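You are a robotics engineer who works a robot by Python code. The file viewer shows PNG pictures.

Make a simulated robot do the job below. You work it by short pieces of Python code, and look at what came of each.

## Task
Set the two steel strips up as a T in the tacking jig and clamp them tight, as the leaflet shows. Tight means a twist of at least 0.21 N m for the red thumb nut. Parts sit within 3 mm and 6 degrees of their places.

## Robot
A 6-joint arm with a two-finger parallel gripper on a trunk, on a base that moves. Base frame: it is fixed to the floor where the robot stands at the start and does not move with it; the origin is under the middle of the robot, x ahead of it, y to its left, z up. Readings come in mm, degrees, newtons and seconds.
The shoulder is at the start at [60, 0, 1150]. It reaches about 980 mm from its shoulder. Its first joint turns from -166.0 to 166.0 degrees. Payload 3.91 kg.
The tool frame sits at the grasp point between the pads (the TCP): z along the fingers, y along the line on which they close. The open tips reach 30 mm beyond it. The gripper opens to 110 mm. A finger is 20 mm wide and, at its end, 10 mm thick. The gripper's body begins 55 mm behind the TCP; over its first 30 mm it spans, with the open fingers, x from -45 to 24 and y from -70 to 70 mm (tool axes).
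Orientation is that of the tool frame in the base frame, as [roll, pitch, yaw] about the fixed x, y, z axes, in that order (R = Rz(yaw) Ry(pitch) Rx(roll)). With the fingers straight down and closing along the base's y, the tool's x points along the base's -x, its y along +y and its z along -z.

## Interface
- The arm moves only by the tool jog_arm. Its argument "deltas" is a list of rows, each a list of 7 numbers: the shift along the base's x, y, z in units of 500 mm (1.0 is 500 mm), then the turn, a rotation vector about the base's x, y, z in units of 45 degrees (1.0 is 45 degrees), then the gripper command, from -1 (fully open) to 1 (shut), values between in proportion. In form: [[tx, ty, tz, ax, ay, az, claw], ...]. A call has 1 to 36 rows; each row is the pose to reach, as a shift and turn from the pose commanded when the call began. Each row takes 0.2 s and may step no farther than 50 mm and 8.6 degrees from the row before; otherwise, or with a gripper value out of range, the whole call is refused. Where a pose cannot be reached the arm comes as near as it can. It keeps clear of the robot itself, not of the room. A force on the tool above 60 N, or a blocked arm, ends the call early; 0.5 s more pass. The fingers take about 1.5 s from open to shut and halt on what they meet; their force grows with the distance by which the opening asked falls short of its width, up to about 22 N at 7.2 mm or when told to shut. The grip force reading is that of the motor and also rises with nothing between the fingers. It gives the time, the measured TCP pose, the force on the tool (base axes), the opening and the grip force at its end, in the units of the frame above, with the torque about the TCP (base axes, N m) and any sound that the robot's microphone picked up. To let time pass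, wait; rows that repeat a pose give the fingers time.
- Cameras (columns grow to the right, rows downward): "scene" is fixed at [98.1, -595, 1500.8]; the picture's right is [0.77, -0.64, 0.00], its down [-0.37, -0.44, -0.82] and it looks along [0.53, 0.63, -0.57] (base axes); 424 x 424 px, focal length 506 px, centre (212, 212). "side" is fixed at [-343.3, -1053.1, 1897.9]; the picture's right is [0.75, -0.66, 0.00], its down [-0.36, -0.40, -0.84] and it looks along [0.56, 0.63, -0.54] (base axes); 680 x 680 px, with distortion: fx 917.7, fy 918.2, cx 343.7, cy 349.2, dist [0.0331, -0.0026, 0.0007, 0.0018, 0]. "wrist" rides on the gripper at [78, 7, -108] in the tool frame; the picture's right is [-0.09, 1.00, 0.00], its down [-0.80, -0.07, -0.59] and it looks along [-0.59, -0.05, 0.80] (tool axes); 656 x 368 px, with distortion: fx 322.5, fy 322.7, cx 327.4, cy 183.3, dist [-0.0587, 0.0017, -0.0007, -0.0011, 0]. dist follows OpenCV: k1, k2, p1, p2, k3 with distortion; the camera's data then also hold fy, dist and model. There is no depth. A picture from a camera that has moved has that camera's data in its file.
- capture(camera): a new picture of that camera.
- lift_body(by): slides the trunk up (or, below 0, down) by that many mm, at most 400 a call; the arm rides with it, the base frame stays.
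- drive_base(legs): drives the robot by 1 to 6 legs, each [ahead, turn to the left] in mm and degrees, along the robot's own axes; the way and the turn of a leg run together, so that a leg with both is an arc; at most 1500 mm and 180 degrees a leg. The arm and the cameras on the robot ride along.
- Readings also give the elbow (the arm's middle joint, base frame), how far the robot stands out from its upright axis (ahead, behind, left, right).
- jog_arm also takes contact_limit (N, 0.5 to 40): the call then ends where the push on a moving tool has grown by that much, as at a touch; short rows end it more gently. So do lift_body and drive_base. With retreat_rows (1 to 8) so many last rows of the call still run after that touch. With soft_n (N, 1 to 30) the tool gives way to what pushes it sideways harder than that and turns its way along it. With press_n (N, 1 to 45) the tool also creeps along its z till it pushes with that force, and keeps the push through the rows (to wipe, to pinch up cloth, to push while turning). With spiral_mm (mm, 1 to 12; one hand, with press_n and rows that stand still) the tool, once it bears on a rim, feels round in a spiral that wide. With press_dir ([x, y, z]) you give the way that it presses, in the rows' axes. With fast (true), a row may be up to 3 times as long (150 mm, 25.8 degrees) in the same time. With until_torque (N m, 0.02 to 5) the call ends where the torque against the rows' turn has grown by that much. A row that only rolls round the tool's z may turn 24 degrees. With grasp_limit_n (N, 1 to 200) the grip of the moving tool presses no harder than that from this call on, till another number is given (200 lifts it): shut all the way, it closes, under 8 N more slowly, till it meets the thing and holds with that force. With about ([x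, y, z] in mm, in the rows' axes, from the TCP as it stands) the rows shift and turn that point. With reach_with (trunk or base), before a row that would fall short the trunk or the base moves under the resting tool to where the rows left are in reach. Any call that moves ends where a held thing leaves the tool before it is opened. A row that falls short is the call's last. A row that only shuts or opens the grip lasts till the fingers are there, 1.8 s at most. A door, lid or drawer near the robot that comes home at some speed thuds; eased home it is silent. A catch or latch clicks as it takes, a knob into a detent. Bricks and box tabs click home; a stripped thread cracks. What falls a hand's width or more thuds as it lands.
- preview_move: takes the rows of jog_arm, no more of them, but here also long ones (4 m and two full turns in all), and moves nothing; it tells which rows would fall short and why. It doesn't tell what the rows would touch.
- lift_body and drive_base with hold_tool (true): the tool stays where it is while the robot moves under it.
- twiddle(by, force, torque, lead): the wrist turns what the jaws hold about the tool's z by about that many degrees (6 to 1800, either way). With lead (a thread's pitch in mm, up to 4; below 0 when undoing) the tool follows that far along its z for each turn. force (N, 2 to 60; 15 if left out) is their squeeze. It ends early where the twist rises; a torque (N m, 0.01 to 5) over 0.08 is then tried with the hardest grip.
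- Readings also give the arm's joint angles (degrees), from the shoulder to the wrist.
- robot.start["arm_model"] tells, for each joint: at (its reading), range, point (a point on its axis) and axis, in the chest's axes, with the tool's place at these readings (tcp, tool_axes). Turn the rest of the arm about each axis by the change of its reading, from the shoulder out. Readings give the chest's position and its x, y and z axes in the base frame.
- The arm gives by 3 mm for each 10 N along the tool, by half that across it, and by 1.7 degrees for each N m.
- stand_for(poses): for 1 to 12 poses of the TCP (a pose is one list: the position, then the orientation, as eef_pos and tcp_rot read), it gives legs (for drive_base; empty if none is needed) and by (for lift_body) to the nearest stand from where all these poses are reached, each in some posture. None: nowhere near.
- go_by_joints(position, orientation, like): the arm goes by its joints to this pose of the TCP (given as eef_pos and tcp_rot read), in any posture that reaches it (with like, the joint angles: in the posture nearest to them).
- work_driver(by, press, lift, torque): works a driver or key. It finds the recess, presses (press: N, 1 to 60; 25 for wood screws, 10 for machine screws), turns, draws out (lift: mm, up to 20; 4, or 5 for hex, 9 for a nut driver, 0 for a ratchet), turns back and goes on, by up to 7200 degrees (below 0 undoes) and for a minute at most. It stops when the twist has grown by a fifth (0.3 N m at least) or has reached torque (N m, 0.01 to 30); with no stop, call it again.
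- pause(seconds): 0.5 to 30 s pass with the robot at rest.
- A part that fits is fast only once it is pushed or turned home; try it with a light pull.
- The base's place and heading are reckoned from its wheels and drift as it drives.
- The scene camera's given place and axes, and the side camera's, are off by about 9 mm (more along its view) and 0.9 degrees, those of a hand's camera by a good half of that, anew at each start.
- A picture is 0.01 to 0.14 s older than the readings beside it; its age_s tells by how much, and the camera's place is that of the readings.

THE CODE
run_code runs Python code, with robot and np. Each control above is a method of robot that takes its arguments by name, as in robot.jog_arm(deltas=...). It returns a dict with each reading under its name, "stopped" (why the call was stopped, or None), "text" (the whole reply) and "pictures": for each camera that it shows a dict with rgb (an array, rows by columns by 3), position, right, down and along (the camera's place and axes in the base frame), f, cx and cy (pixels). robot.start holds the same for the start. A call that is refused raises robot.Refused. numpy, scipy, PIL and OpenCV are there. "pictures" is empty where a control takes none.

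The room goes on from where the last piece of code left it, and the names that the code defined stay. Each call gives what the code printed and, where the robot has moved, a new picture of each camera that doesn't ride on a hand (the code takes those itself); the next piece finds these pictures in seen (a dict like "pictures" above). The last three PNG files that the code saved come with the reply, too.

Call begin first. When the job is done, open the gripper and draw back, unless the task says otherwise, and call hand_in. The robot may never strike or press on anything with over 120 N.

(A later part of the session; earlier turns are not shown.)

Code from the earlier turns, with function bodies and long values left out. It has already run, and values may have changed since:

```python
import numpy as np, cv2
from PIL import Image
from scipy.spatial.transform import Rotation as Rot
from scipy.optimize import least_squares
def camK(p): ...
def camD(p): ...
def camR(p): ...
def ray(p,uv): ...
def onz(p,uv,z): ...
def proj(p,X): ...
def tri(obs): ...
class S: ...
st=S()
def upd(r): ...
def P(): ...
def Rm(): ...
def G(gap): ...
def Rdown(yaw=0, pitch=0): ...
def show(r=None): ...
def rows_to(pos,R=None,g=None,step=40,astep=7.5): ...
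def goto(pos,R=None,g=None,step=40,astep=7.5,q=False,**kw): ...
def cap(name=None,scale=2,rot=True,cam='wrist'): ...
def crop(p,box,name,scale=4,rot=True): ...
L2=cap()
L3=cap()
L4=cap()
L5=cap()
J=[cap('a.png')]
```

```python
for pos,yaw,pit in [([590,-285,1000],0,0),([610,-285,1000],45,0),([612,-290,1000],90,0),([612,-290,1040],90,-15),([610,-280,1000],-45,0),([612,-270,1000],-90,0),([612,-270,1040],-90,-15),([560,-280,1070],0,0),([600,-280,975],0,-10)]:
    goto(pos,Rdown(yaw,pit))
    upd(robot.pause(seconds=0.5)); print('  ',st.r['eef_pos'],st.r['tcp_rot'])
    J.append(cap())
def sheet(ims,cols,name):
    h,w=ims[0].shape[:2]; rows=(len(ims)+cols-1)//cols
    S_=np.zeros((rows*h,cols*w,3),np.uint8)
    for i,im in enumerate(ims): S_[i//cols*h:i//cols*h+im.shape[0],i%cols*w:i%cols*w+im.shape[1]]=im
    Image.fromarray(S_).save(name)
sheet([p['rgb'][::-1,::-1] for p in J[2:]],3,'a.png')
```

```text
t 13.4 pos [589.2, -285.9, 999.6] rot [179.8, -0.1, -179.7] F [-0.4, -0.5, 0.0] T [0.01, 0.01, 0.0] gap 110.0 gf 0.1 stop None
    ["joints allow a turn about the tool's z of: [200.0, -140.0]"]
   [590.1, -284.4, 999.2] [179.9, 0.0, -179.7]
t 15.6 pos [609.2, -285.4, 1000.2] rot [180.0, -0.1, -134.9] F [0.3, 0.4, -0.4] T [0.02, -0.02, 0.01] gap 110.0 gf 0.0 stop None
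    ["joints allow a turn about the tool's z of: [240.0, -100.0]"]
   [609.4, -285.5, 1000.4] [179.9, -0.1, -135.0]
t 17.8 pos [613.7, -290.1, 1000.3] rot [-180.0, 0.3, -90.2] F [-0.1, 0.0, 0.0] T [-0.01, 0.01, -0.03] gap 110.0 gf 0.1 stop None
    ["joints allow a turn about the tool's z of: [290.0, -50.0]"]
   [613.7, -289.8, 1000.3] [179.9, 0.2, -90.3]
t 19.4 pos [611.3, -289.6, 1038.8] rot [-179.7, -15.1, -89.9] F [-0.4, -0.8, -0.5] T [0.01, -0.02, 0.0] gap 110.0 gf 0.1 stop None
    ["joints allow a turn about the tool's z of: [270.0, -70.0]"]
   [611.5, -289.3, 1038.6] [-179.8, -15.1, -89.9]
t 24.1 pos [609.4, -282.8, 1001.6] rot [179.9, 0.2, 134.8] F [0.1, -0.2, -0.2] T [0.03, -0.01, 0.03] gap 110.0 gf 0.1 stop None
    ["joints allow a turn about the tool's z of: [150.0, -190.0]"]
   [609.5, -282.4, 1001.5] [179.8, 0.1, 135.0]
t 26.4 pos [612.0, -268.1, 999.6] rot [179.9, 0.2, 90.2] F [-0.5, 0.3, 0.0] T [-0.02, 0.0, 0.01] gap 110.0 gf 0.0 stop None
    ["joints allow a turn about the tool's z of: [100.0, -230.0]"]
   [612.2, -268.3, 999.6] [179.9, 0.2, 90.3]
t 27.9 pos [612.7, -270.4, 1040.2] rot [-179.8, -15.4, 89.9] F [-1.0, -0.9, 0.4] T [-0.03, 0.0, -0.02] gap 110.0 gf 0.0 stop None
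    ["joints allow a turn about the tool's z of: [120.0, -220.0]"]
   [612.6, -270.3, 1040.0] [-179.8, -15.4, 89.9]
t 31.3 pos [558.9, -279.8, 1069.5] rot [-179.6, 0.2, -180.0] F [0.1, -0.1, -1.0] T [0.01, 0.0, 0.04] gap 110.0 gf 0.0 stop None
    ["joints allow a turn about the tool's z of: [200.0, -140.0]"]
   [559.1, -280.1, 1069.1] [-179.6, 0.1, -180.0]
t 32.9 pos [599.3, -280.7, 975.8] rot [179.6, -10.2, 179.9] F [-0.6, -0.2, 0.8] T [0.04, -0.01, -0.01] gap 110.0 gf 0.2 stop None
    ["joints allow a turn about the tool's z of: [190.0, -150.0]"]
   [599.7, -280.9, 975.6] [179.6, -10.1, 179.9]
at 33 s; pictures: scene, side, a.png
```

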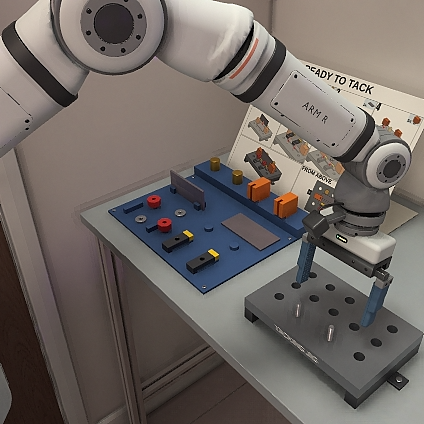

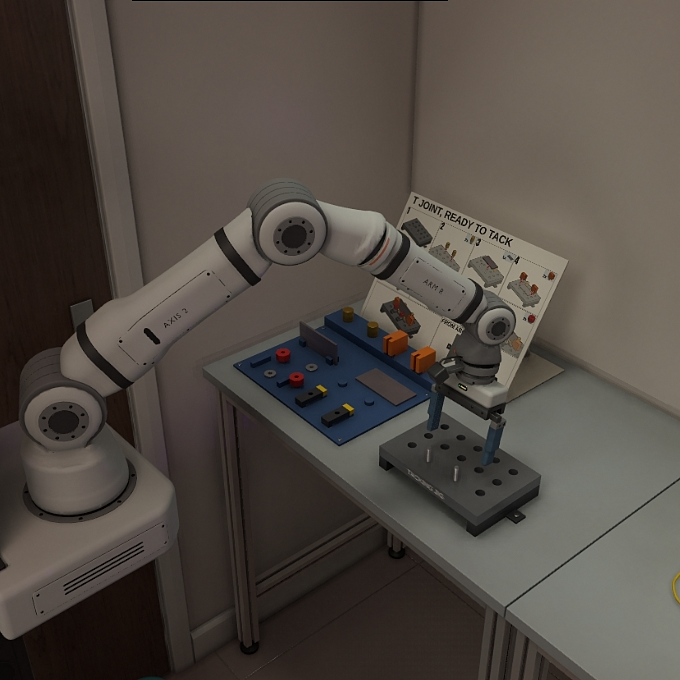

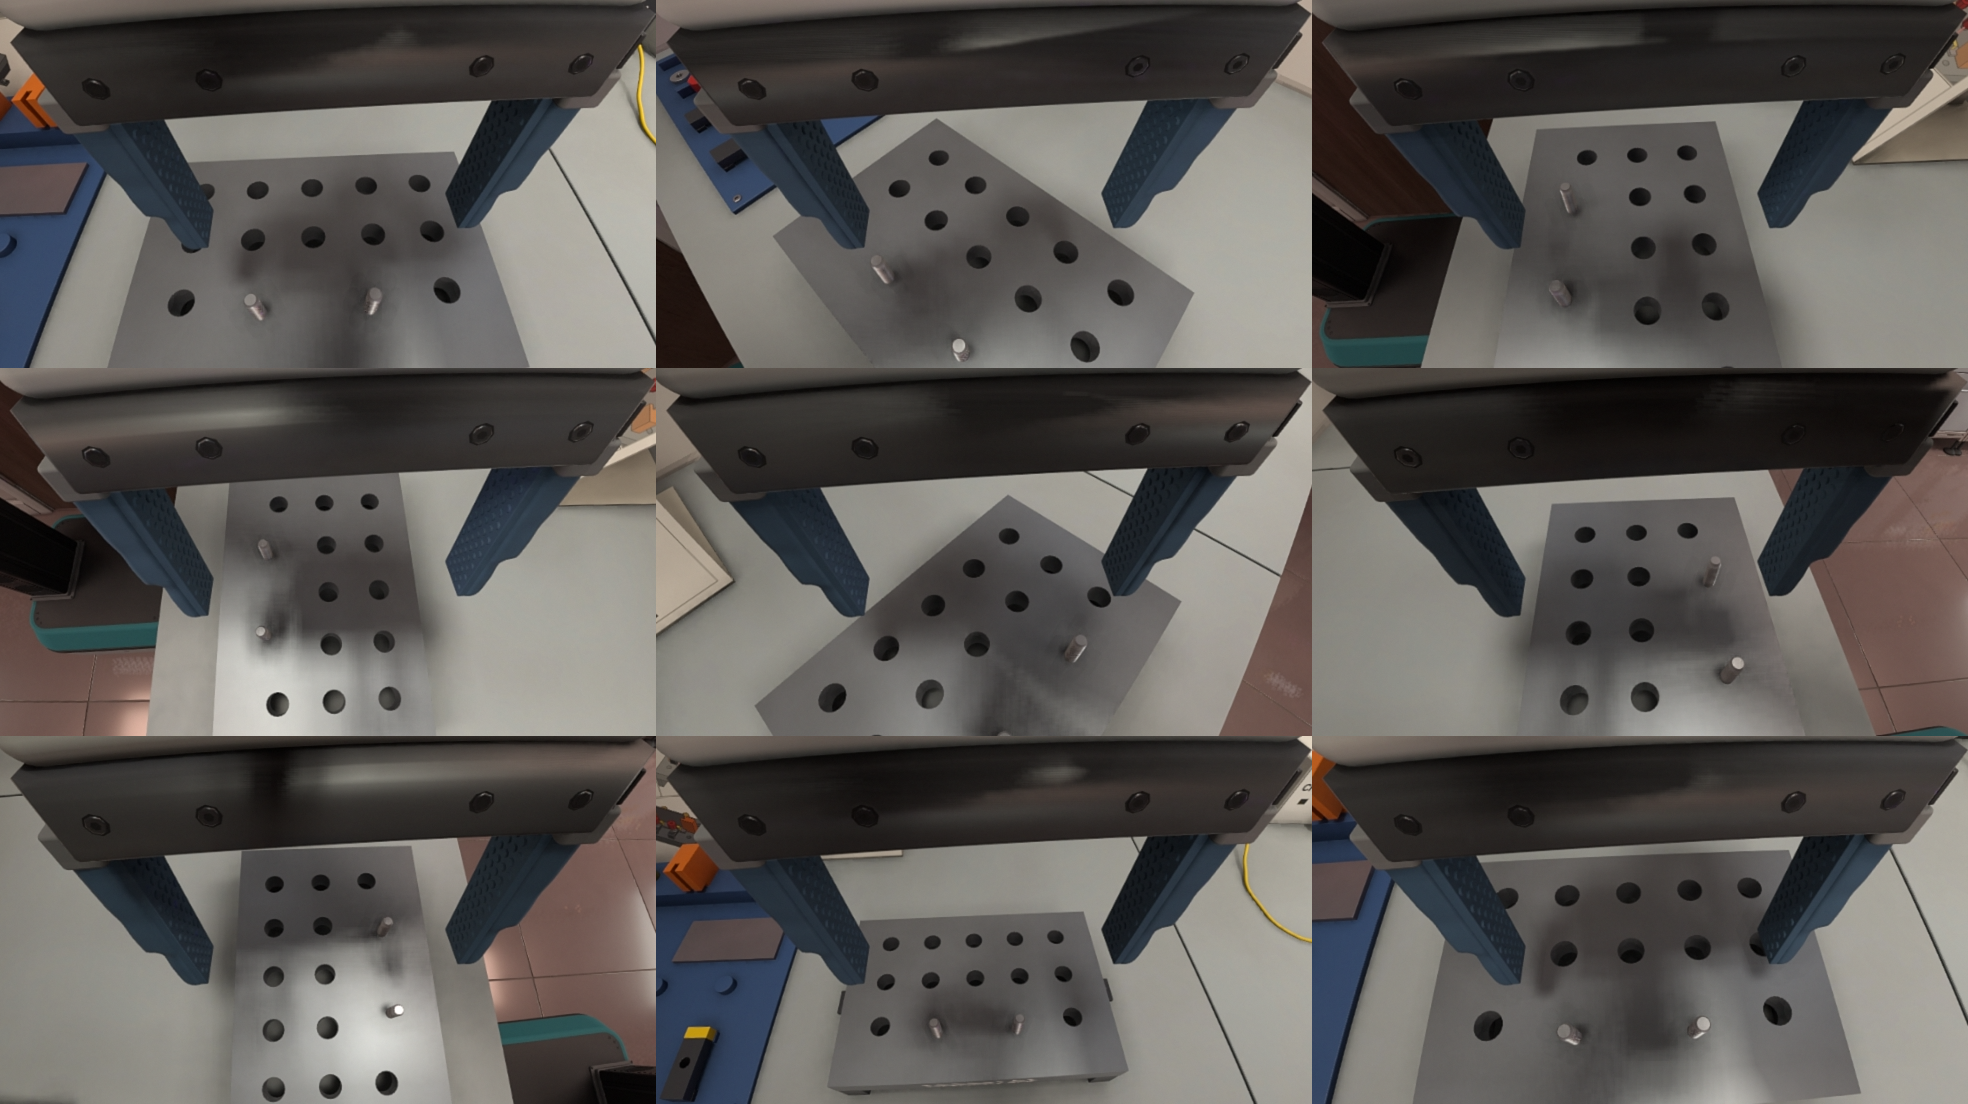

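```python
from scipy.ndimage import map_coordinates, gaussian_filter
# nominal camera in tool frame
def cam_in_tool(p):
    R=p['R'].as_matrix(); return R.T@(np.array(p['position'])-p['tcp']), camR(p)@R
cs=[cam_in_tool(p) for p in J]
for c in cs[:4]: print(c[0],c[1].ravel())
C0=np.mean([c[0] for c in cs],0); CR0=Rot.from_matrix([c[1] for c in cs]).mean().as_matrix()
HE=np.zeros(6)
def fix(p,he=None):
    he=HE if he is None else he
    q=dict(p); R=p['R'].as_matrix()
    q['position']=p['tcp']+R@(C0+he[:3]); M=Rot.from_rotvec(he[3:],degrees=True).as_matrix()@CR0@R.T
    q['right'],q['down'],q['along']=M; return q
def rect(p,z,x0,x1,y0,y1,s=4):
    # top view: up = +x, left = +y
    xs=x1-(np.arange(int((x1-x0)*s))+.5)/s; ys=y1-(np.arange(int((y1-y0)*s))+.5)/s
    X,Y=np.meshgrid(xs,ys,indexing='ij'); uv=proj(p,np.c_[X.ravel(),Y.ravel(),np.full(X.size,z)]).reshape(*X.shape,2).astype(np.float32)
    return cv2.remap(p['rgb'],uv[...,0],uv[...,1],cv2.INTER_CUBIC)
def sample(img,uv): return map_coordinates(img,[uv[:,1],uv[:,0]],order=1,mode='nearest')
def find_circle(p,c,rad,search=6,sign=1,img=None):
    img=gaussian_filter(p['rgb'].astype(float).mean(2),0.6) if img is None else img
    th=np.linspace(0,2*np.pi,48,endpoint=False); U=np.c_[np.cos(th),np.sin(th),0*th]
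    best=None; c=np.array(c,float)
    for stp,rng in [(1,search),(0.25,1)]:
        g=np.arange(-rng,rng+1e-6,stp); D=np.array([[a,b,0] for a in g for b in g])
        A=sample(img,proj(p,(c+D[:,None]+U*(rad+.7)).reshape(-1,3))).reshape(len(D),-1)
        B=sample(img,proj(p,(c+D[:,None]+U*(rad-.7)).reshape(-1,3))).reshape(len(D),-1)
        sc_=np.tanh(sign*(A-B)/15).mean(1); k=sc_.argmax(); c=c+D[k]; best=sc_[k]
    rr=np.arange(-1.6,1.61,.1); pr=sample(img,proj(p,(c+U[:,None]*(rad+rr)[None,:,None]).reshape(-1,3))).reshape(48,-1)
    gr=np.clip(sign*np.gradient(pr,axis=1),0,None)**3+1e-9; re=rad+(gr*rr).sum(1)/gr.sum(1)
    pts=c+U*re[:,None]
    f=least_squares(lambda v:np.hypot(pts[:,0]-v[0],pts[:,1]-v[1])-v[2],[c[0],c[1],rad],loss='soft_l1',f_scale=.2)
    return np.array([f.x[0],f.x[1],c[2]]),f.x[2],best,np.std(f.fun)
sheet([rect(fix(p),908,520,700,-410,-160,2.5) for p in J[:11]],3,'a.png')
```

```text
[  78.15    6.45 -107.7 ] [-0.09  1.   -0.   -0.8  -0.07 -0.59 -0.59 -0.05  0.81]
[  78.62    6.06 -105.99] [-0.09  1.   -0.   -0.8  -0.07 -0.59 -0.59 -0.05  0.8 ]
[  79.37    5.4  -107.79] [-0.09  1.    0.   -0.8  -0.07 -0.6  -0.59 -0.05  0.8 ]
[  78.53    6.41 -106.95] [-0.09  1.    0.   -0.8  -0.07 -0.59 -0.59 -0.05  0.8 ]
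at 33 s; pictures: a.png
```

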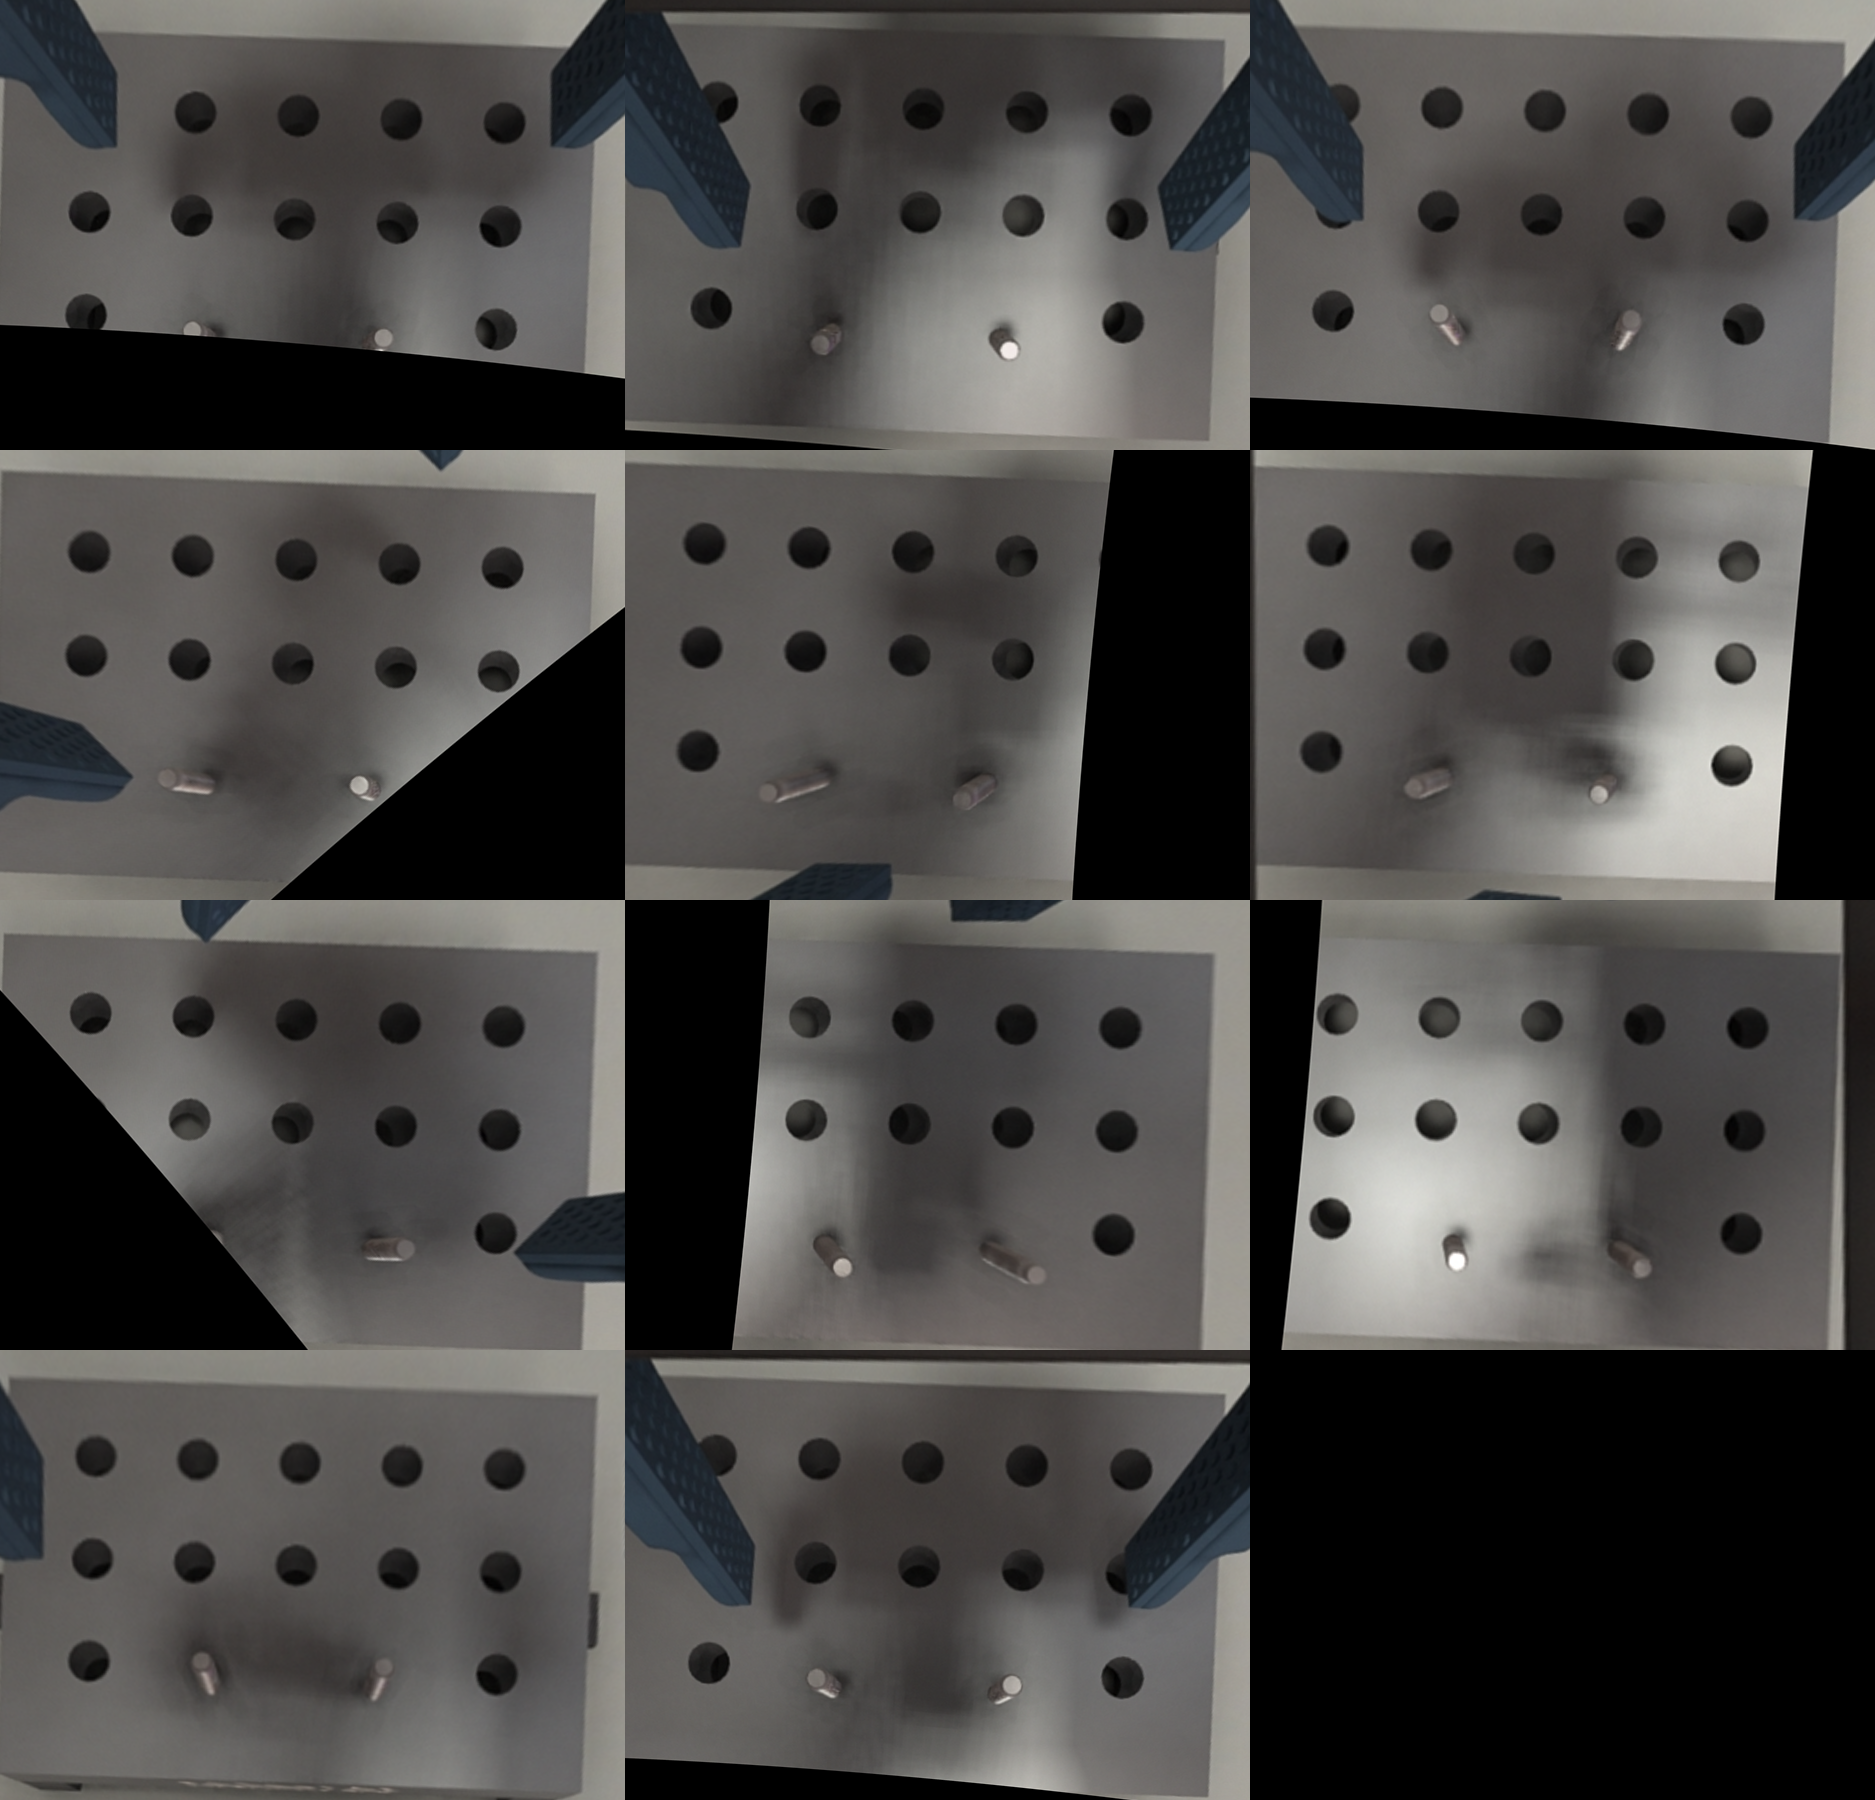

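```python
for c in cs: print(c[0],Rot.from_matrix(c[1]@CR0.T).as_rotvec(degrees=True))
holes=[(1,j) for j in range(-2,3)]+[(0,j) for j in range(-2,3)]+[(-1,-2),(-1,2)]
def hole(v,i,j):
    a=np.radians(v[3]); return np.array([v[0]+v[4]*(i*np.cos(a)-j*np.sin(a)),v[1]+v[4]*(i*np.sin(a)+j*np.cos(a)),v[2]])
v0=np.array([613.5,-277,908,-2,41.2])
obs=[]
for k,p in enumerate(J):
    for (i,j) in holes:
        X=hole(v0,i,j); uv=proj(p,X)[0]
        if not(18<uv[0]<638 and 16<uv[1]<250): continue
        c,rad,s,sd_=find_circle(p,X,8.2)
        if s>0.55 and sd_<0.25: obs.append((k,i,j,proj(p,c)[0],rad,s,sd_))
print(len(obs),np.mean([o[4] for o in obs]))
def fix2(p,he=None):
    he=HE if he is None else he
    q=dict(p); Rc=camR(p); R=Rc.T@CR0
    q['position']=np.array(p['position'])+R@he[:3]; M=Rot.from_rotvec(he[3:],degrees=True).as_matrix()@Rc
    q['right'],q['down'],q['along']=M; return q
for fx in (fix,fix2):
    def res(x):
        cams=[fx(p,x[5:]) for p in J]
        return np.concatenate([proj(cams[k],hole(x,i,j))[0]-uv for k,i,j,uv,*_ in obs])
    f=least_squares(res,np.r_[v0,np.zeros(6)],loss='soft_l1',f_scale=.5)
    print(f.x,np.sqrt(np.mean(f.fun**2)))
    R_=f.fun.reshape(-1,2); ks=np.array([o[0] for o in obs])
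    print([ (k,np.round(R_[ks==k].mean(0),1).tolist()) for k in range(len(J))])
```

```text
[  78.15    6.45 -107.7 ] [-0.12 -0.07  0.  ]
[  78.62    6.06 -105.99] [-0.05 -0.06 -0.11]
[  79.37    5.4  -107.79] [ 0.08  0.11 -0.1 ]
[  78.53    6.41 -106.95] [-0.02  0.01 -0.  ]
[  79.27    8.37 -108.56] [-0.02 -0.14  0.18]
[  78.97    7.41 -107.36] [ 0.05 -0.11  0.04]
[  79.01    6.31 -107.12] [ 0.01  0.1  -0.02]
[  76.6     5.79 -107.16] [-0.02  0.1   0.03]
[  76.8     6.04 -108.21] [-0.07  0.11 -0.02]
[  79.31    6.15 -107.78] [ 0.05  0.02 -0.06]
[  77.08    5.65 -107.61] [ 0.12 -0.07  0.06]
112 8.22728359109331
[ 613.61 -274.41  905.03   -2.33   40.12   -5.28    1.66    7.04   -0.75   -0.29   -0.42] 0.8145839346008187
[(0, [0.1, 0.4]), (1, [0.8, -0.1]), (2, [-1.7, -0.8]), (3, [-1.0, 1.1]), (4, [0.8, -1.2]), (5, [0.0, -0.8]), (6, [0.5, -1.2]), (7, [-0.6, 0.0]), (8, [-0.8, 0.2]), (9, [0.2, 0.7]), (10, [0.3, 1.2])]
[ 612.35 -275.19  906.68   -1.73   39.2    -5.09    1.26   10.7    -0.36   -0.4     0.14] 0.5680992210641365
[(0, [-0.4, -0.2]), (1, [0.2, 1.0]), (2, [0.1, -0.2]), (3, [0.1, 1.0]), (4, [-0.2, -0.6]), (5, [0.0, -0.7]), (6, [0.4, 0.4]), (7, [-0.2, 0.0]), (8, [-1.0, -0.1]), (9, [0.3, 0.5]), (10, [0.2, -1.2])]
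at 33 s; pictures: none, as the robot has not moved
```

```python
for i in range(4):
    upd(robot.pause(seconds=0.5)); p=cap(); print(st.r['eef_pos'],st.r['tcp_rot'],p['position'],cam_in_tool(p)[0],st.r['joint angles'])
print(robot.capture(camera='wrist')['text'])
xg=np.array([613,-275,905,-2,40.])
for k,p in enumerate(J):
    O=[o for o in obs if o[0]==k]
    def res(h): 
        q=fix2(p,h); return np.concatenate([proj(q,hole(xg,i,j))[0]-uv for _,i,j,uv,*__ in O])
    f=least_squares(res,np.zeros(6)); print(k,len(O),f.x,np.sqrt(np.mean(f.fun**2)).round(3))
```

```text
[599.7, -281.0, 975.6] [179.6, -10.1, 179.9] [ 542.7 -275.9 1095.1] [  77.08    5.75 -107.61] [26.1, 49.8, 0.0, 79.1, -4.7, 60.5, -23.4]
[599.7, -280.9, 975.6] [179.6, -10.1, 179.9] [ 542.7 -275.9 1095.1] [  77.08    5.65 -107.61] [26.1, 49.8, 0.0, 79.1, -4.7, 60.5, -23.4]
[599.7, -281.0, 975.6] [179.6, -10.1, 179.9] [ 542.7 -275.9 1095.1] [  77.08    5.75 -107.61] [26.1, 49.8, 0.0, 79.1, -4.7, 60.5, -23.4]
[599.7, -281.0, 975.6] [179.6, -10.1, 179.9] [ 542.7 -275.9 1095.1] [  77.08    5.75 -107.61] [26.1, 49.8, 0.0, 79.1, -4.7, 60.5, -23.4]
taken
0 10 [-4.62  1.72  7.94 -0.51 -0.18 -0.05] 0.027
1 10 [-5.4   1.73  6.89 -0.64 -0.3  -0.04] 0.053
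2 10 [-4.33  1.58  8.18 -0.58 -0.32 -0.09] 0.027
3 10 [-5.23  1.16  7.44 -0.6  -0.3  -0.09] 0.031
4 9 [-4.42  0.87  9.67 -0.51 -0.23 -0.23] 0.035
5 12 [-4.25  1.52  7.9  -0.65 -0.19 -0.14] 0.043
6 10 [-4.53  2.38  7.94 -0.48 -0.25 -0.02] 0.031
7 9 [-3.7   1.91  7.84 -0.52 -0.32 -0.11] 0.026
8 11 [-4.05  0.89  8.39 -0.52 -0.43 -0.08] 0.026
9 12 [-4.45  2.11  8.08 -0.41 -0.27 -0.11] 0.03
10 9 [-3.95  2.11  8.42 -0.61 -0.22 -0.09] 0.031
at 35 s; pictures: scene, side
```

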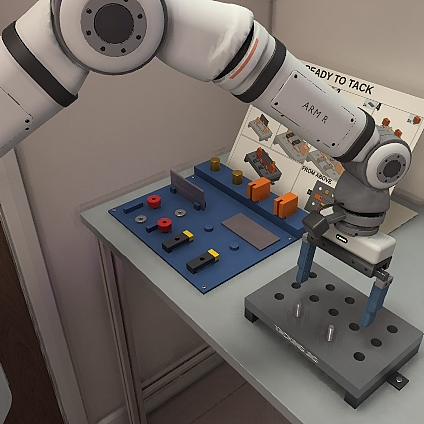

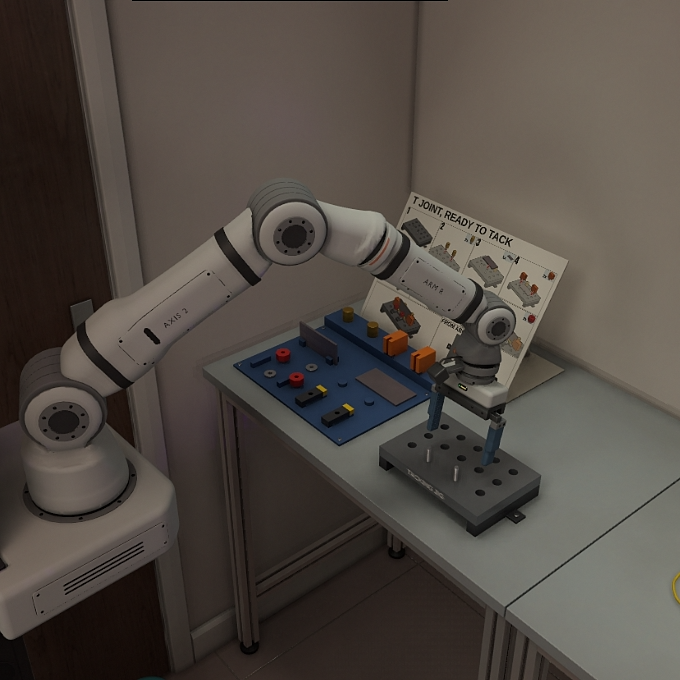

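```python
HE=np.array([-4.45,1.6,8.05,-0.55,-0.27,-0.09]); JG=xg.copy()
def pnp(p,hl=None,verbose=False):
    q=fix2(p); O=[]
    img=gaussian_filter(p['rgb'].astype(float).mean(2),0.6)
    for (i,j) in (hl or holes):
        X=hole(JG,i,j); uv=proj(q,X)[0]
        if not(18<uv[0]<638 and 16<uv[1]<250): continue
        c,rad,s,sd_=find_circle(q,X,8.0,search=3,img=img)
        if s>0.5 and sd_<0.2 and abs(rad-8)<.25: O.append((i,j,proj(q,c)[0]))
    if len(O)<4: return None
    obj=np.array([[40.*i,40.*j,0] for i,j,_ in O]); im=np.array([o[2] for o in O])
    Rj=Rot.from_euler('z',JG[3],degrees=True).as_matrix()
    R0=camR(q)@Rj; t0=camR(q)@(JG[:3]-q['position'])
    f=least_squares(lambda x:(cv2.projectPoints(obj,x[:3],x[3:],camK(p),camD(p))[0][:,0]-im).ravel(),np.r_[Rot.from_matrix(R0).as_rotvec(),t0],loss='soft_l1',f_scale=.1)
    Rc=Rot.from_rotvec(f.x[:3]).as_matrix(); pos=-Rc.T@f.x[3:]
    p['pnp']=(pos,Rc,len(O),np.sqrt(np.mean(f.fun**2)))
    return p['pnp']
def gq(pos,R=None,**kw):
    r=goto(pos,R,q=True,**kw)
    if r['stopped']: raise RuntimeError('stopped')
    return upd(robot.pause(seconds=0.5))
for pos,yaw,pit in [([570,-240,990],0,0),([570,-320,990],0,0),([560,-280,1120],0,0),([630,-280,1100],0,-25),([590,-280,985],0,0),
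   ([612,-300,985],90,0),([580,-300,1000],90,0),([640,-330,1090],90,0),([612,-290,1000],120,0),([612,-290,1060],130,-10),([612,-290,1000],60,0),
   ([600,-280,1000],-30,0),([612,-255,985],-90,0),([580,-250,1000],-90,0),([640,-220,1090],-90,0),([620,-260,1030],-130,0),([635,-275,1050],-170,-10),([630,-275,1060],-150,-10),([600,-280,1030],-60,0),([580,-280,1030],0,0)]:
    gq(pos,Rdown(yaw,pit)); J.append(cap())
for p in J:
    r=pnp(p); print(None if r is None else (r[2],round(r[3],3)),end=' ')
```

```text
(10, np.float64(0.027)) (10, np.float64(0.053)) (10, np.float64(0.027)) (10, np.float64(0.032)) (9, np.float64(0.036)) (12, np.float64(0.044)) (10, np.float64(0.03)) (9, np.float64(0.026)) (11, np.float64(0.025)) (12, np.float64(0.03)) (9, np.float64(0.032)) (10, np.float64(0.036)) (9, np.float64(0.022)) (12, np.float64(0.021)) (12, np.float64(0.033)) (10, np.float64(0.027)) (9, np.float64(0.03)) (9, np.float64(0.028)) (12, np.float64(0.032)) (10, np.float64(0.046)) (11, np.float64(0.026)) (10, np.float64(0.04)) (11, np.float64(0.027)) (9, np.float64(0.019)) (8, np.float64(0.027)) (12, np.float64(0.031)) (8, np.float64(0.027)) (12, np.float64(0.024)) (12, np.float64(0.036)) (9, np.float64(0.025)) (12, np.float64(0.031))
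at 76 s; pictures: scene, side
```

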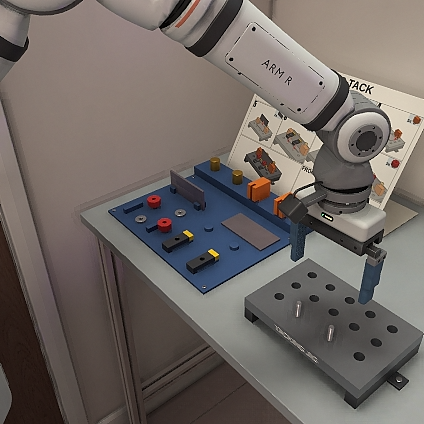

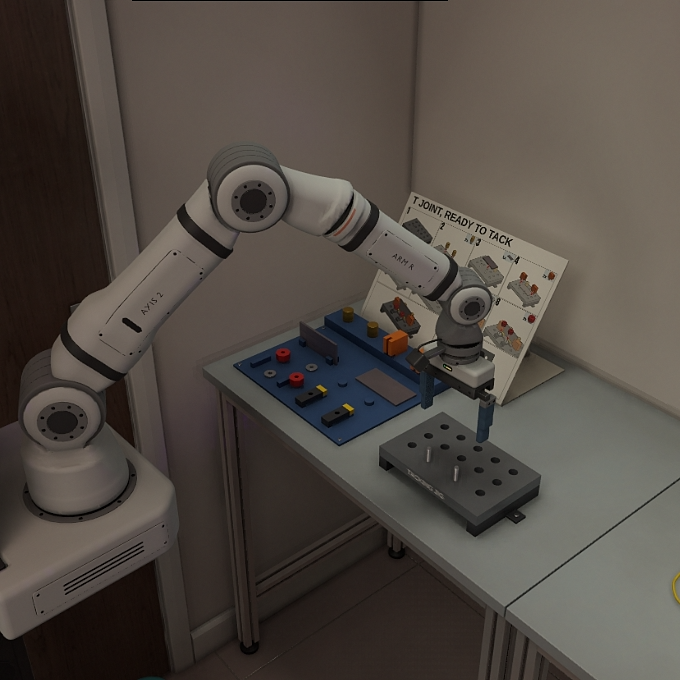

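```python
cs=[cam_in_tool(p) for p in J]
C0=np.mean([c[0] for c in cs],0); CR0=Rot.from_matrix([c[1] for c in cs]).mean().as_matrix()
print(C0,np.std([c[0] for c in cs],0))
def resid(x,split=False):
    Rj=Rot.from_rotvec(x[3:6],degrees=True).as_matrix(); out=[]
    for p in J:
        pos,Rc=p['pnp'][:2]; cp=x[:3]+Rj@pos*x[6]; cR=Rc@Rj.T
        row=[]
        for fx in (fix,fix2):
            q=fx(p,x[7:]); row+= [ (cp-q['position'])/.6, Rot.from_matrix(cR.T@camR(q)).as_rotvec(degrees=True)/.1]
        out.append(np.concatenate(row))
    return np.array(out) if split else np.concatenate(out)
f=least_squares(resid,np.r_[JG[:3],0,0,-2,1,HE])
cov=np.linalg.inv(f.jac.T@f.jac)
np.set_printoptions(precision=3)
print(f.x); print(np.sqrt(np.diag(cov)))
R_=resid(f.x,True)*np.tile([.6,.6,.6,.1,.1,.1],2); print(R_.std(0)); np.set_printoptions(precision=2); print(R_)
```

```text
[  78.07    6.54 -107.9 ] [1.22 1.23 0.76]
[ 613.002 -275.018  906.556    0.028   -0.008   -1.894    0.997   -4.432    1.336    7.353   -0.522   -0.33    -0.004]
[0.096 0.096 0.609 0.013 0.013 0.08  0.002 0.194 0.144 0.663 0.013 0.045 0.069]
[0.551 0.687 0.582 0.071 0.064 0.062 0.629 0.471 0.598 0.049 0.062 0.049]
[[ 0.28  0.09  0.18 -0.02  0.12  0.03  0.38  0.17  0.38 -0.07 -0.01 -0.02]
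 [-0.24 -0.32 -0.56  0.12  0.15 -0.02  1.08  0.15  0.94  0.04  0.1   0.06]
 [-1.13 -1.2   0.04  0.03 -0.03 -0.11  0.16 -0.04  0.15  0.07  0.04  0.02]
 [ 0.69 -0.05 -0.11 -0.03  0.08  0.03  0.93  0.37  0.84 -0.    0.06  0.02]
 [-1.22 -1.06 -0.7   0.01  0.04  0.11  0.64  0.14 -1.36  0.04  0.04 -0.13]
 [-1.03 -1.32  0.02 -0.05 -0.02  0.02 -0.15 -0.31  0.3  -0.09 -0.1  -0.08]
 [ 0.    0.81 -0.37 -0.1   0.07 -0.01  0.83  0.31  0.41 -0.04  0.01  0.05]
 [-0.38 -1.08 -0.21  0.06  0.04  0.    0.37  0.39  0.53  0.02 -0.06  0.02]
 [-1.08 -0.92 -0.09  0.11 -0.04  0.02 -0.57  0.37 -0.05  0.02 -0.12  0.06]
 [-0.88  0.03 -0.07  0.03 -0.16 -0.06  0.36  0.42  0.04  0.03 -0.12 -0.02]
 [ 0.43 -0.34 -0.42 -0.   -0.03  0.09 -0.5   0.54  0.04 -0.02  0.08 -0.02]
 [-0.92 -1.23 -0.65 -0.03  0.08  0.04  0.08  1.34  0.14  0.04 -0.05 -0.01]
 [-0.5   1.37  0.18 -0.07  0.06  0.05  0.31  0.25  0.73  0.05 -0.03 -0.06]
 [ 0.39 -0.24 -0.92 -0.14 -0.14  0.03  0.32 -0.34  0.19 -0.04  0.03 -0.02]
 [-0.12 -0.71  1.15 -0.15 -0.01 -0.09  0.17  1.26 -0.47 -0.07  0.06 -0.01]
 [-0.56 -0.07 -0.21  0.11 -0.01  0.01  1.21  0.78  0.4  -0.03  0.01  0.01]
 [-1.16  1.39  0.32 -0.02  0.02 -0.1   0.88  0.6  -0.08  0.02 -0.04 -0.02]
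 [-0.77 -0.32  0.17 -0.05  0.01 -0.02  1.63  0.71 -1.13  0.01 -0.01  0.01]
 [-0.39 -0.78  1.22 -0.02 -0.01 -0.06  0.31 -0.25  0.32  0.09 -0.09  0.04]
 [-0.7  -0.82 -1.36  0.13  0.01  0.16  1.14  0.47 -1.22  0.1  -0.06 -0.04]
 [-1.03 -0.07 -0.06 -0.01  0.05 -0.02  0.95 -0.34  1.03  0.04 -0.02 -0.01]
 [-0.17 -0.45  0.12  0.05 -0.01  0.01  1.91  0.04  0.28  0.03  0.07  0.07]
 [-0.24 -0.28  0.64 -0.01 -0.02  0.05  0.9   0.61  0.18 -0.06  0.03  0.05]
 [-1.02 -0.69  0.17  0.01 -0.01 -0.12 -0.56  0.48 -0.39 -0.05 -0.03  0.05]
 [ 0.19 -0.19  0.86 -0.03  0.04 -0.04  0.71  0.29  0.43  0.02 -0.06 -0.06]
 [-0.68  0.1   0.15 -0.06 -0.07  0.    0.14 -0.08 -0.44 -0.01 -0.06  0.02]
 [-0.87 -1.57 -0.38  0.   -0.    0.03  0.9   0.88 -0.21 -0.    0.01  0.05]
 [-0.58 -0.08  0.22 -0.1   0.03 -0.06  0.55  0.09 -0.05 -0.05  0.09  0.09]
 [-1.7  -0.39 -0.82 -0.01 -0.07  0.04  1.34  0.74 -1.01  0.07 -0.07 -0.04]
 [-0.5  -0.01  0.23 -0.1   0.03 -0.02  0.94  0.97 -0.59 -0.03  0.01 -0.02]
 [-0.74  0.21  1.    0.05 -0.04 -0.03 -0.73 -0.82 -0.03  0.03  0.01 -0.06]]
at 76 s; pictures: none, as the robot has not moved
```

```python
def fix2(p,he=None,off=None):
    he=HE if he is None else he; off=OFF if off is None else off
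    q=dict(p); Rc=camR(p); R=Rc.T@CR0
    q['position']=np.array(p['position'])+off+R@he[:3]; M=Rot.from_rotvec(he[3:],degrees=True).as_matrix()@Rc
    q['right'],q['down'],q['along']=M; return q
def resid(x,split=False):
    Rj=Rot.from_euler('z',x[3],degrees=True).as_matrix(); out=[]
    for p in J:
        pos,Rc=p['pnp'][:2]; cp=x[:3]+Rj@pos; cR=Rc@Rj.T
        row=[]
        for q in (fix(p,x[4:10]),fix2(p,np.r_[x[4:7]+x[13:16],x[7:10]],x[10:13])):
            row+= [ (cp-q['position'])/.55, Rot.from_matrix(cR.T@camR(q)).as_rotvec(degrees=True)/.06]
        out.append(np.concatenate(row))
    return np.array(out) if split else np.r_[np.concatenate(out),x[13:16]/.4]
f=least_squares(resid,np.r_[JG[:3],-2,HE,0,0,0,0,0,0])
cov=np.linalg.inv(f.jac.T@f.jac)
np.set_printoptions(precision=3)
print(f.x); print(np.sqrt(np.diag(cov))); print((resid(f.x,True)*np.tile([.55]*3+[.06]*3,2)).std(0)); np.set_printoptions(precision=2)
JG=np.r_[f.x[:4],40]; HE=f.x[4:10].copy(); OFF=f.x[10:13].copy(); HE2=np.r_[f.x[4:7]+f.x[13:16],f.x[7:10]]
def best(p):
    if p.get('pnp') is not None:
        pos,Rc=p['pnp'][:2]; Rj=Rot.from_euler('z',JG[3],degrees=True).as_matrix(); cp=JG[:3]+Rj@pos; M=Rc@Rj.T
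    else:
        a=fix(p); b=fix2(p,HE2); cp=(a['position']+b['position'])/2; M=Rot.from_matrix([camR(a),camR(b)]).mean().as_matrix()
    q=dict(p); q['position']=cp; q['right'],q['down'],q['along']=M
    CR=Rot.from_rotvec(HE[3:],degrees=True).as_matrix()@CR0
    Rt=M.T@CR; q['Rt']=Rt; q['T']=cp-Rt@(C0+HE[:3])
    return q
def JP(a,b,z=0):
    t=np.radians(JG[3]); return np.array([JG[0]+a*np.cos(t)-b*np.sin(t),JG[1]+a*np.sin(t)+b*np.cos(t),JG[2]+z])
def toJ(X):
    return (np.array(X)-JG[:3])@Rot.from_euler('z',JG[3],degrees=True).as_matrix()
YJ=JG[3]
gq(JP(20,20,60),Rdown(YJ),g=1.0)
upd(robot.pause(seconds=1.5)); show()
p=cap('a.png'); pnp(p); print(best(p)['T'])
gq(JP(20,20,36),Rdown(YJ))
goto(JP(20,20,26),step=0.5,contact_limit=3)
upd(robot.pause(seconds=.5)); show(); p=cap('b.png'); print(pnp(p)); print(toJ(best(p)['T']))
```

```text
[ 613.573 -274.741  906.455   -1.884   -4.315    1.458    6.81    -0.524   -0.327    0.009    1.196    0.737    0.128    0.346   -0.236    0.133]
[0.105 0.105 0.586 0.054 0.109 0.13  0.581 0.008 0.03  0.046 0.147 0.148 0.398 0.141 0.139 0.375]
[0.517 0.667 0.613 0.071 0.065 0.062 0.591 0.471 0.595 0.048 0.062 0.049]
t 79.7 pos [633.9, -254.9, 967.1] rot [-179.9, 0.0, 177.9] F [-1.1, -0.9, 0.3] T [-0.01, -0.02, 0.0] gap 0.2 gf 16.3 stop None
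    ['mean force: [0.11, -0.07, -0.15]']
[ 633.97 -255.23  967.69]
t 85.8 pos [634.0, -255.4, 934.1] rot [-179.9, 0.0, 177.9] F [0.5, 0.1, 1.2] T [0.01, 0.01, -0.03] gap 0.2 gf 16.5 stop stopped in row 22: the force on the tool changed by as much as was asked; the commanded pose now lies on the row's line, as far along as the tool got
    ["joints allow a turn about the tool's z of: [190.0, -150.0]", "stopped in row 22: the force on the tool changed by as much as was asked; the commanded pose now lies on the row's line, as far along as the tool got"]
t 86.3 pos [634.0, -255.4, 934.1] rot [-179.9, 0.0, 177.9] F [-0.4, 0.2, 0.3] T [-0.02, -0.02, 0.03] gap 0.2 gf 16.0 stop None
    ['mean force: [-0.29, -0.38, 0.99]']
(array([-53.34,  29.  , 130.02]), array([[ 0.09,  1.  ,  0.  ],
       [ 0.81, -0.07,  0.58],
       [ 0.58, -0.05, -0.81]]), 9, np.float64(0.03504824104493719))
[20.04 20.64 28.69]
at 86 s; pictures: scene, side, a.png, b.png
```

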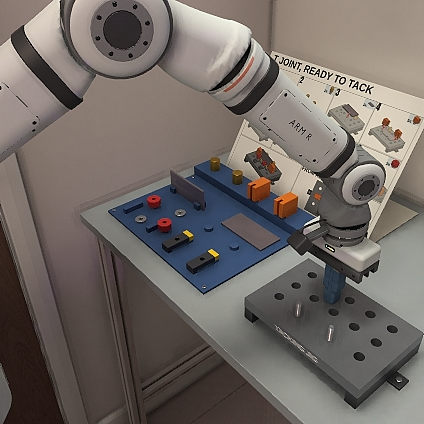

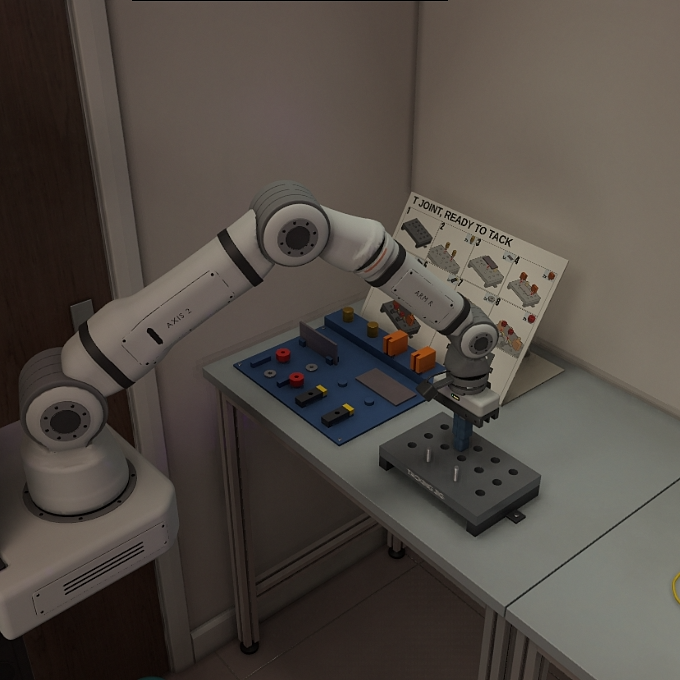

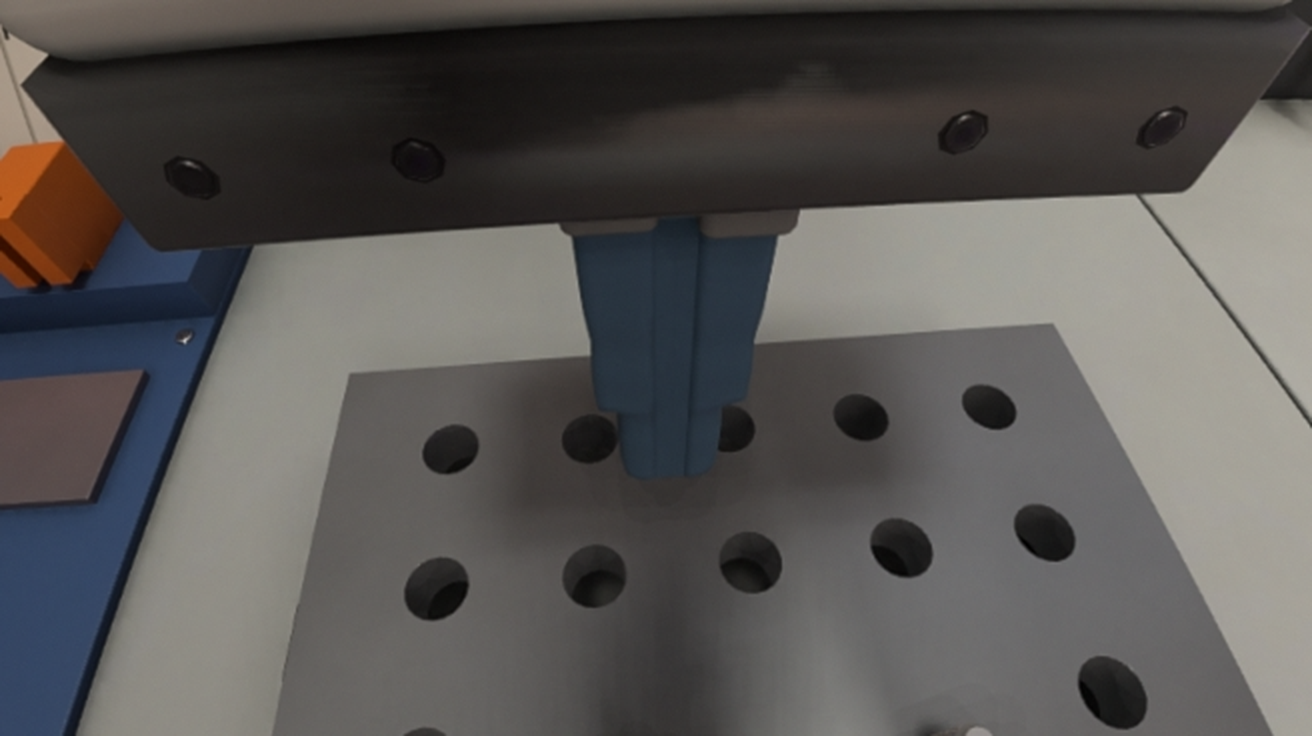

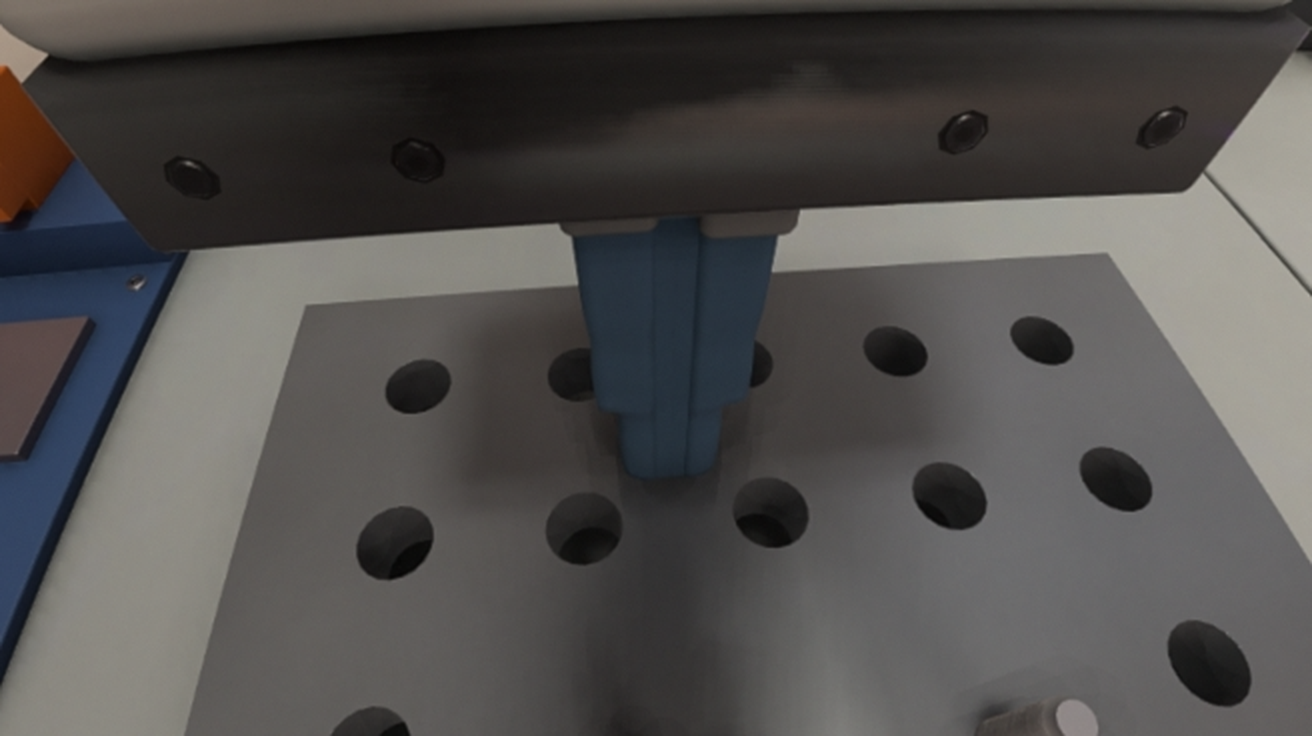

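```python
JG[2]-=1.2; HE[2]+=1.2; HE2[2]+=1.2
pc=p
gq(JP(0,0,90),Rdown(YJ),g=-1.0); upd(robot.pause(seconds=1.5))
p=cap(); pnp(p)
def T2B(q,X): return q['T']+np.atleast_2d(X)@q['Rt'].T
def draw(q,segs=(),pts=(),box=None,scale=4,name=None,rot=True):
    box=box or (0,0,q['rgb'].shape[1],q['rgb'].shape[0])
    im=np.array(Image.fromarray(q['rgb']).crop(box).resize(((box[2]-box[0])*scale,(box[3]-box[1])*scale),Image.BICUBIC))
    tr=lambda X:np.round(((proj(q,X)+.5-box[:2])*scale-.5)*16).astype(np.int32)
    for s in segs: cv2.polylines(im,[tr(s)],False,(0,255,0),1,cv2.LINE_AA,4)
    for X in pts: cv2.circle(im,tuple(int(a) for a in tr(X)[0]),32,(255,255,0),-1,cv2.LINE_AA,4)
    if rot: im=im[::-1,::-1].copy()
    if name: Image.fromarray(im).save(name)
    return im
def fingers(q,gap):
    return [T2B(q,[[10,s*gap/2,-20],[10,s*gap/2,30],[-10,s*gap/2,30],[-10,s*gap/2,-20]]) for s in(-1,1)]
q=best(p); draw(q,fingers(q,110),box=(150,90,490,230),name='a.png')
q=best(pc); draw(q,fingers(q,0),box=(260,100,380,230),scale=6,name='b.png')
```

```text
at 89 s; pictures: scene, side, a.png, b.png
```

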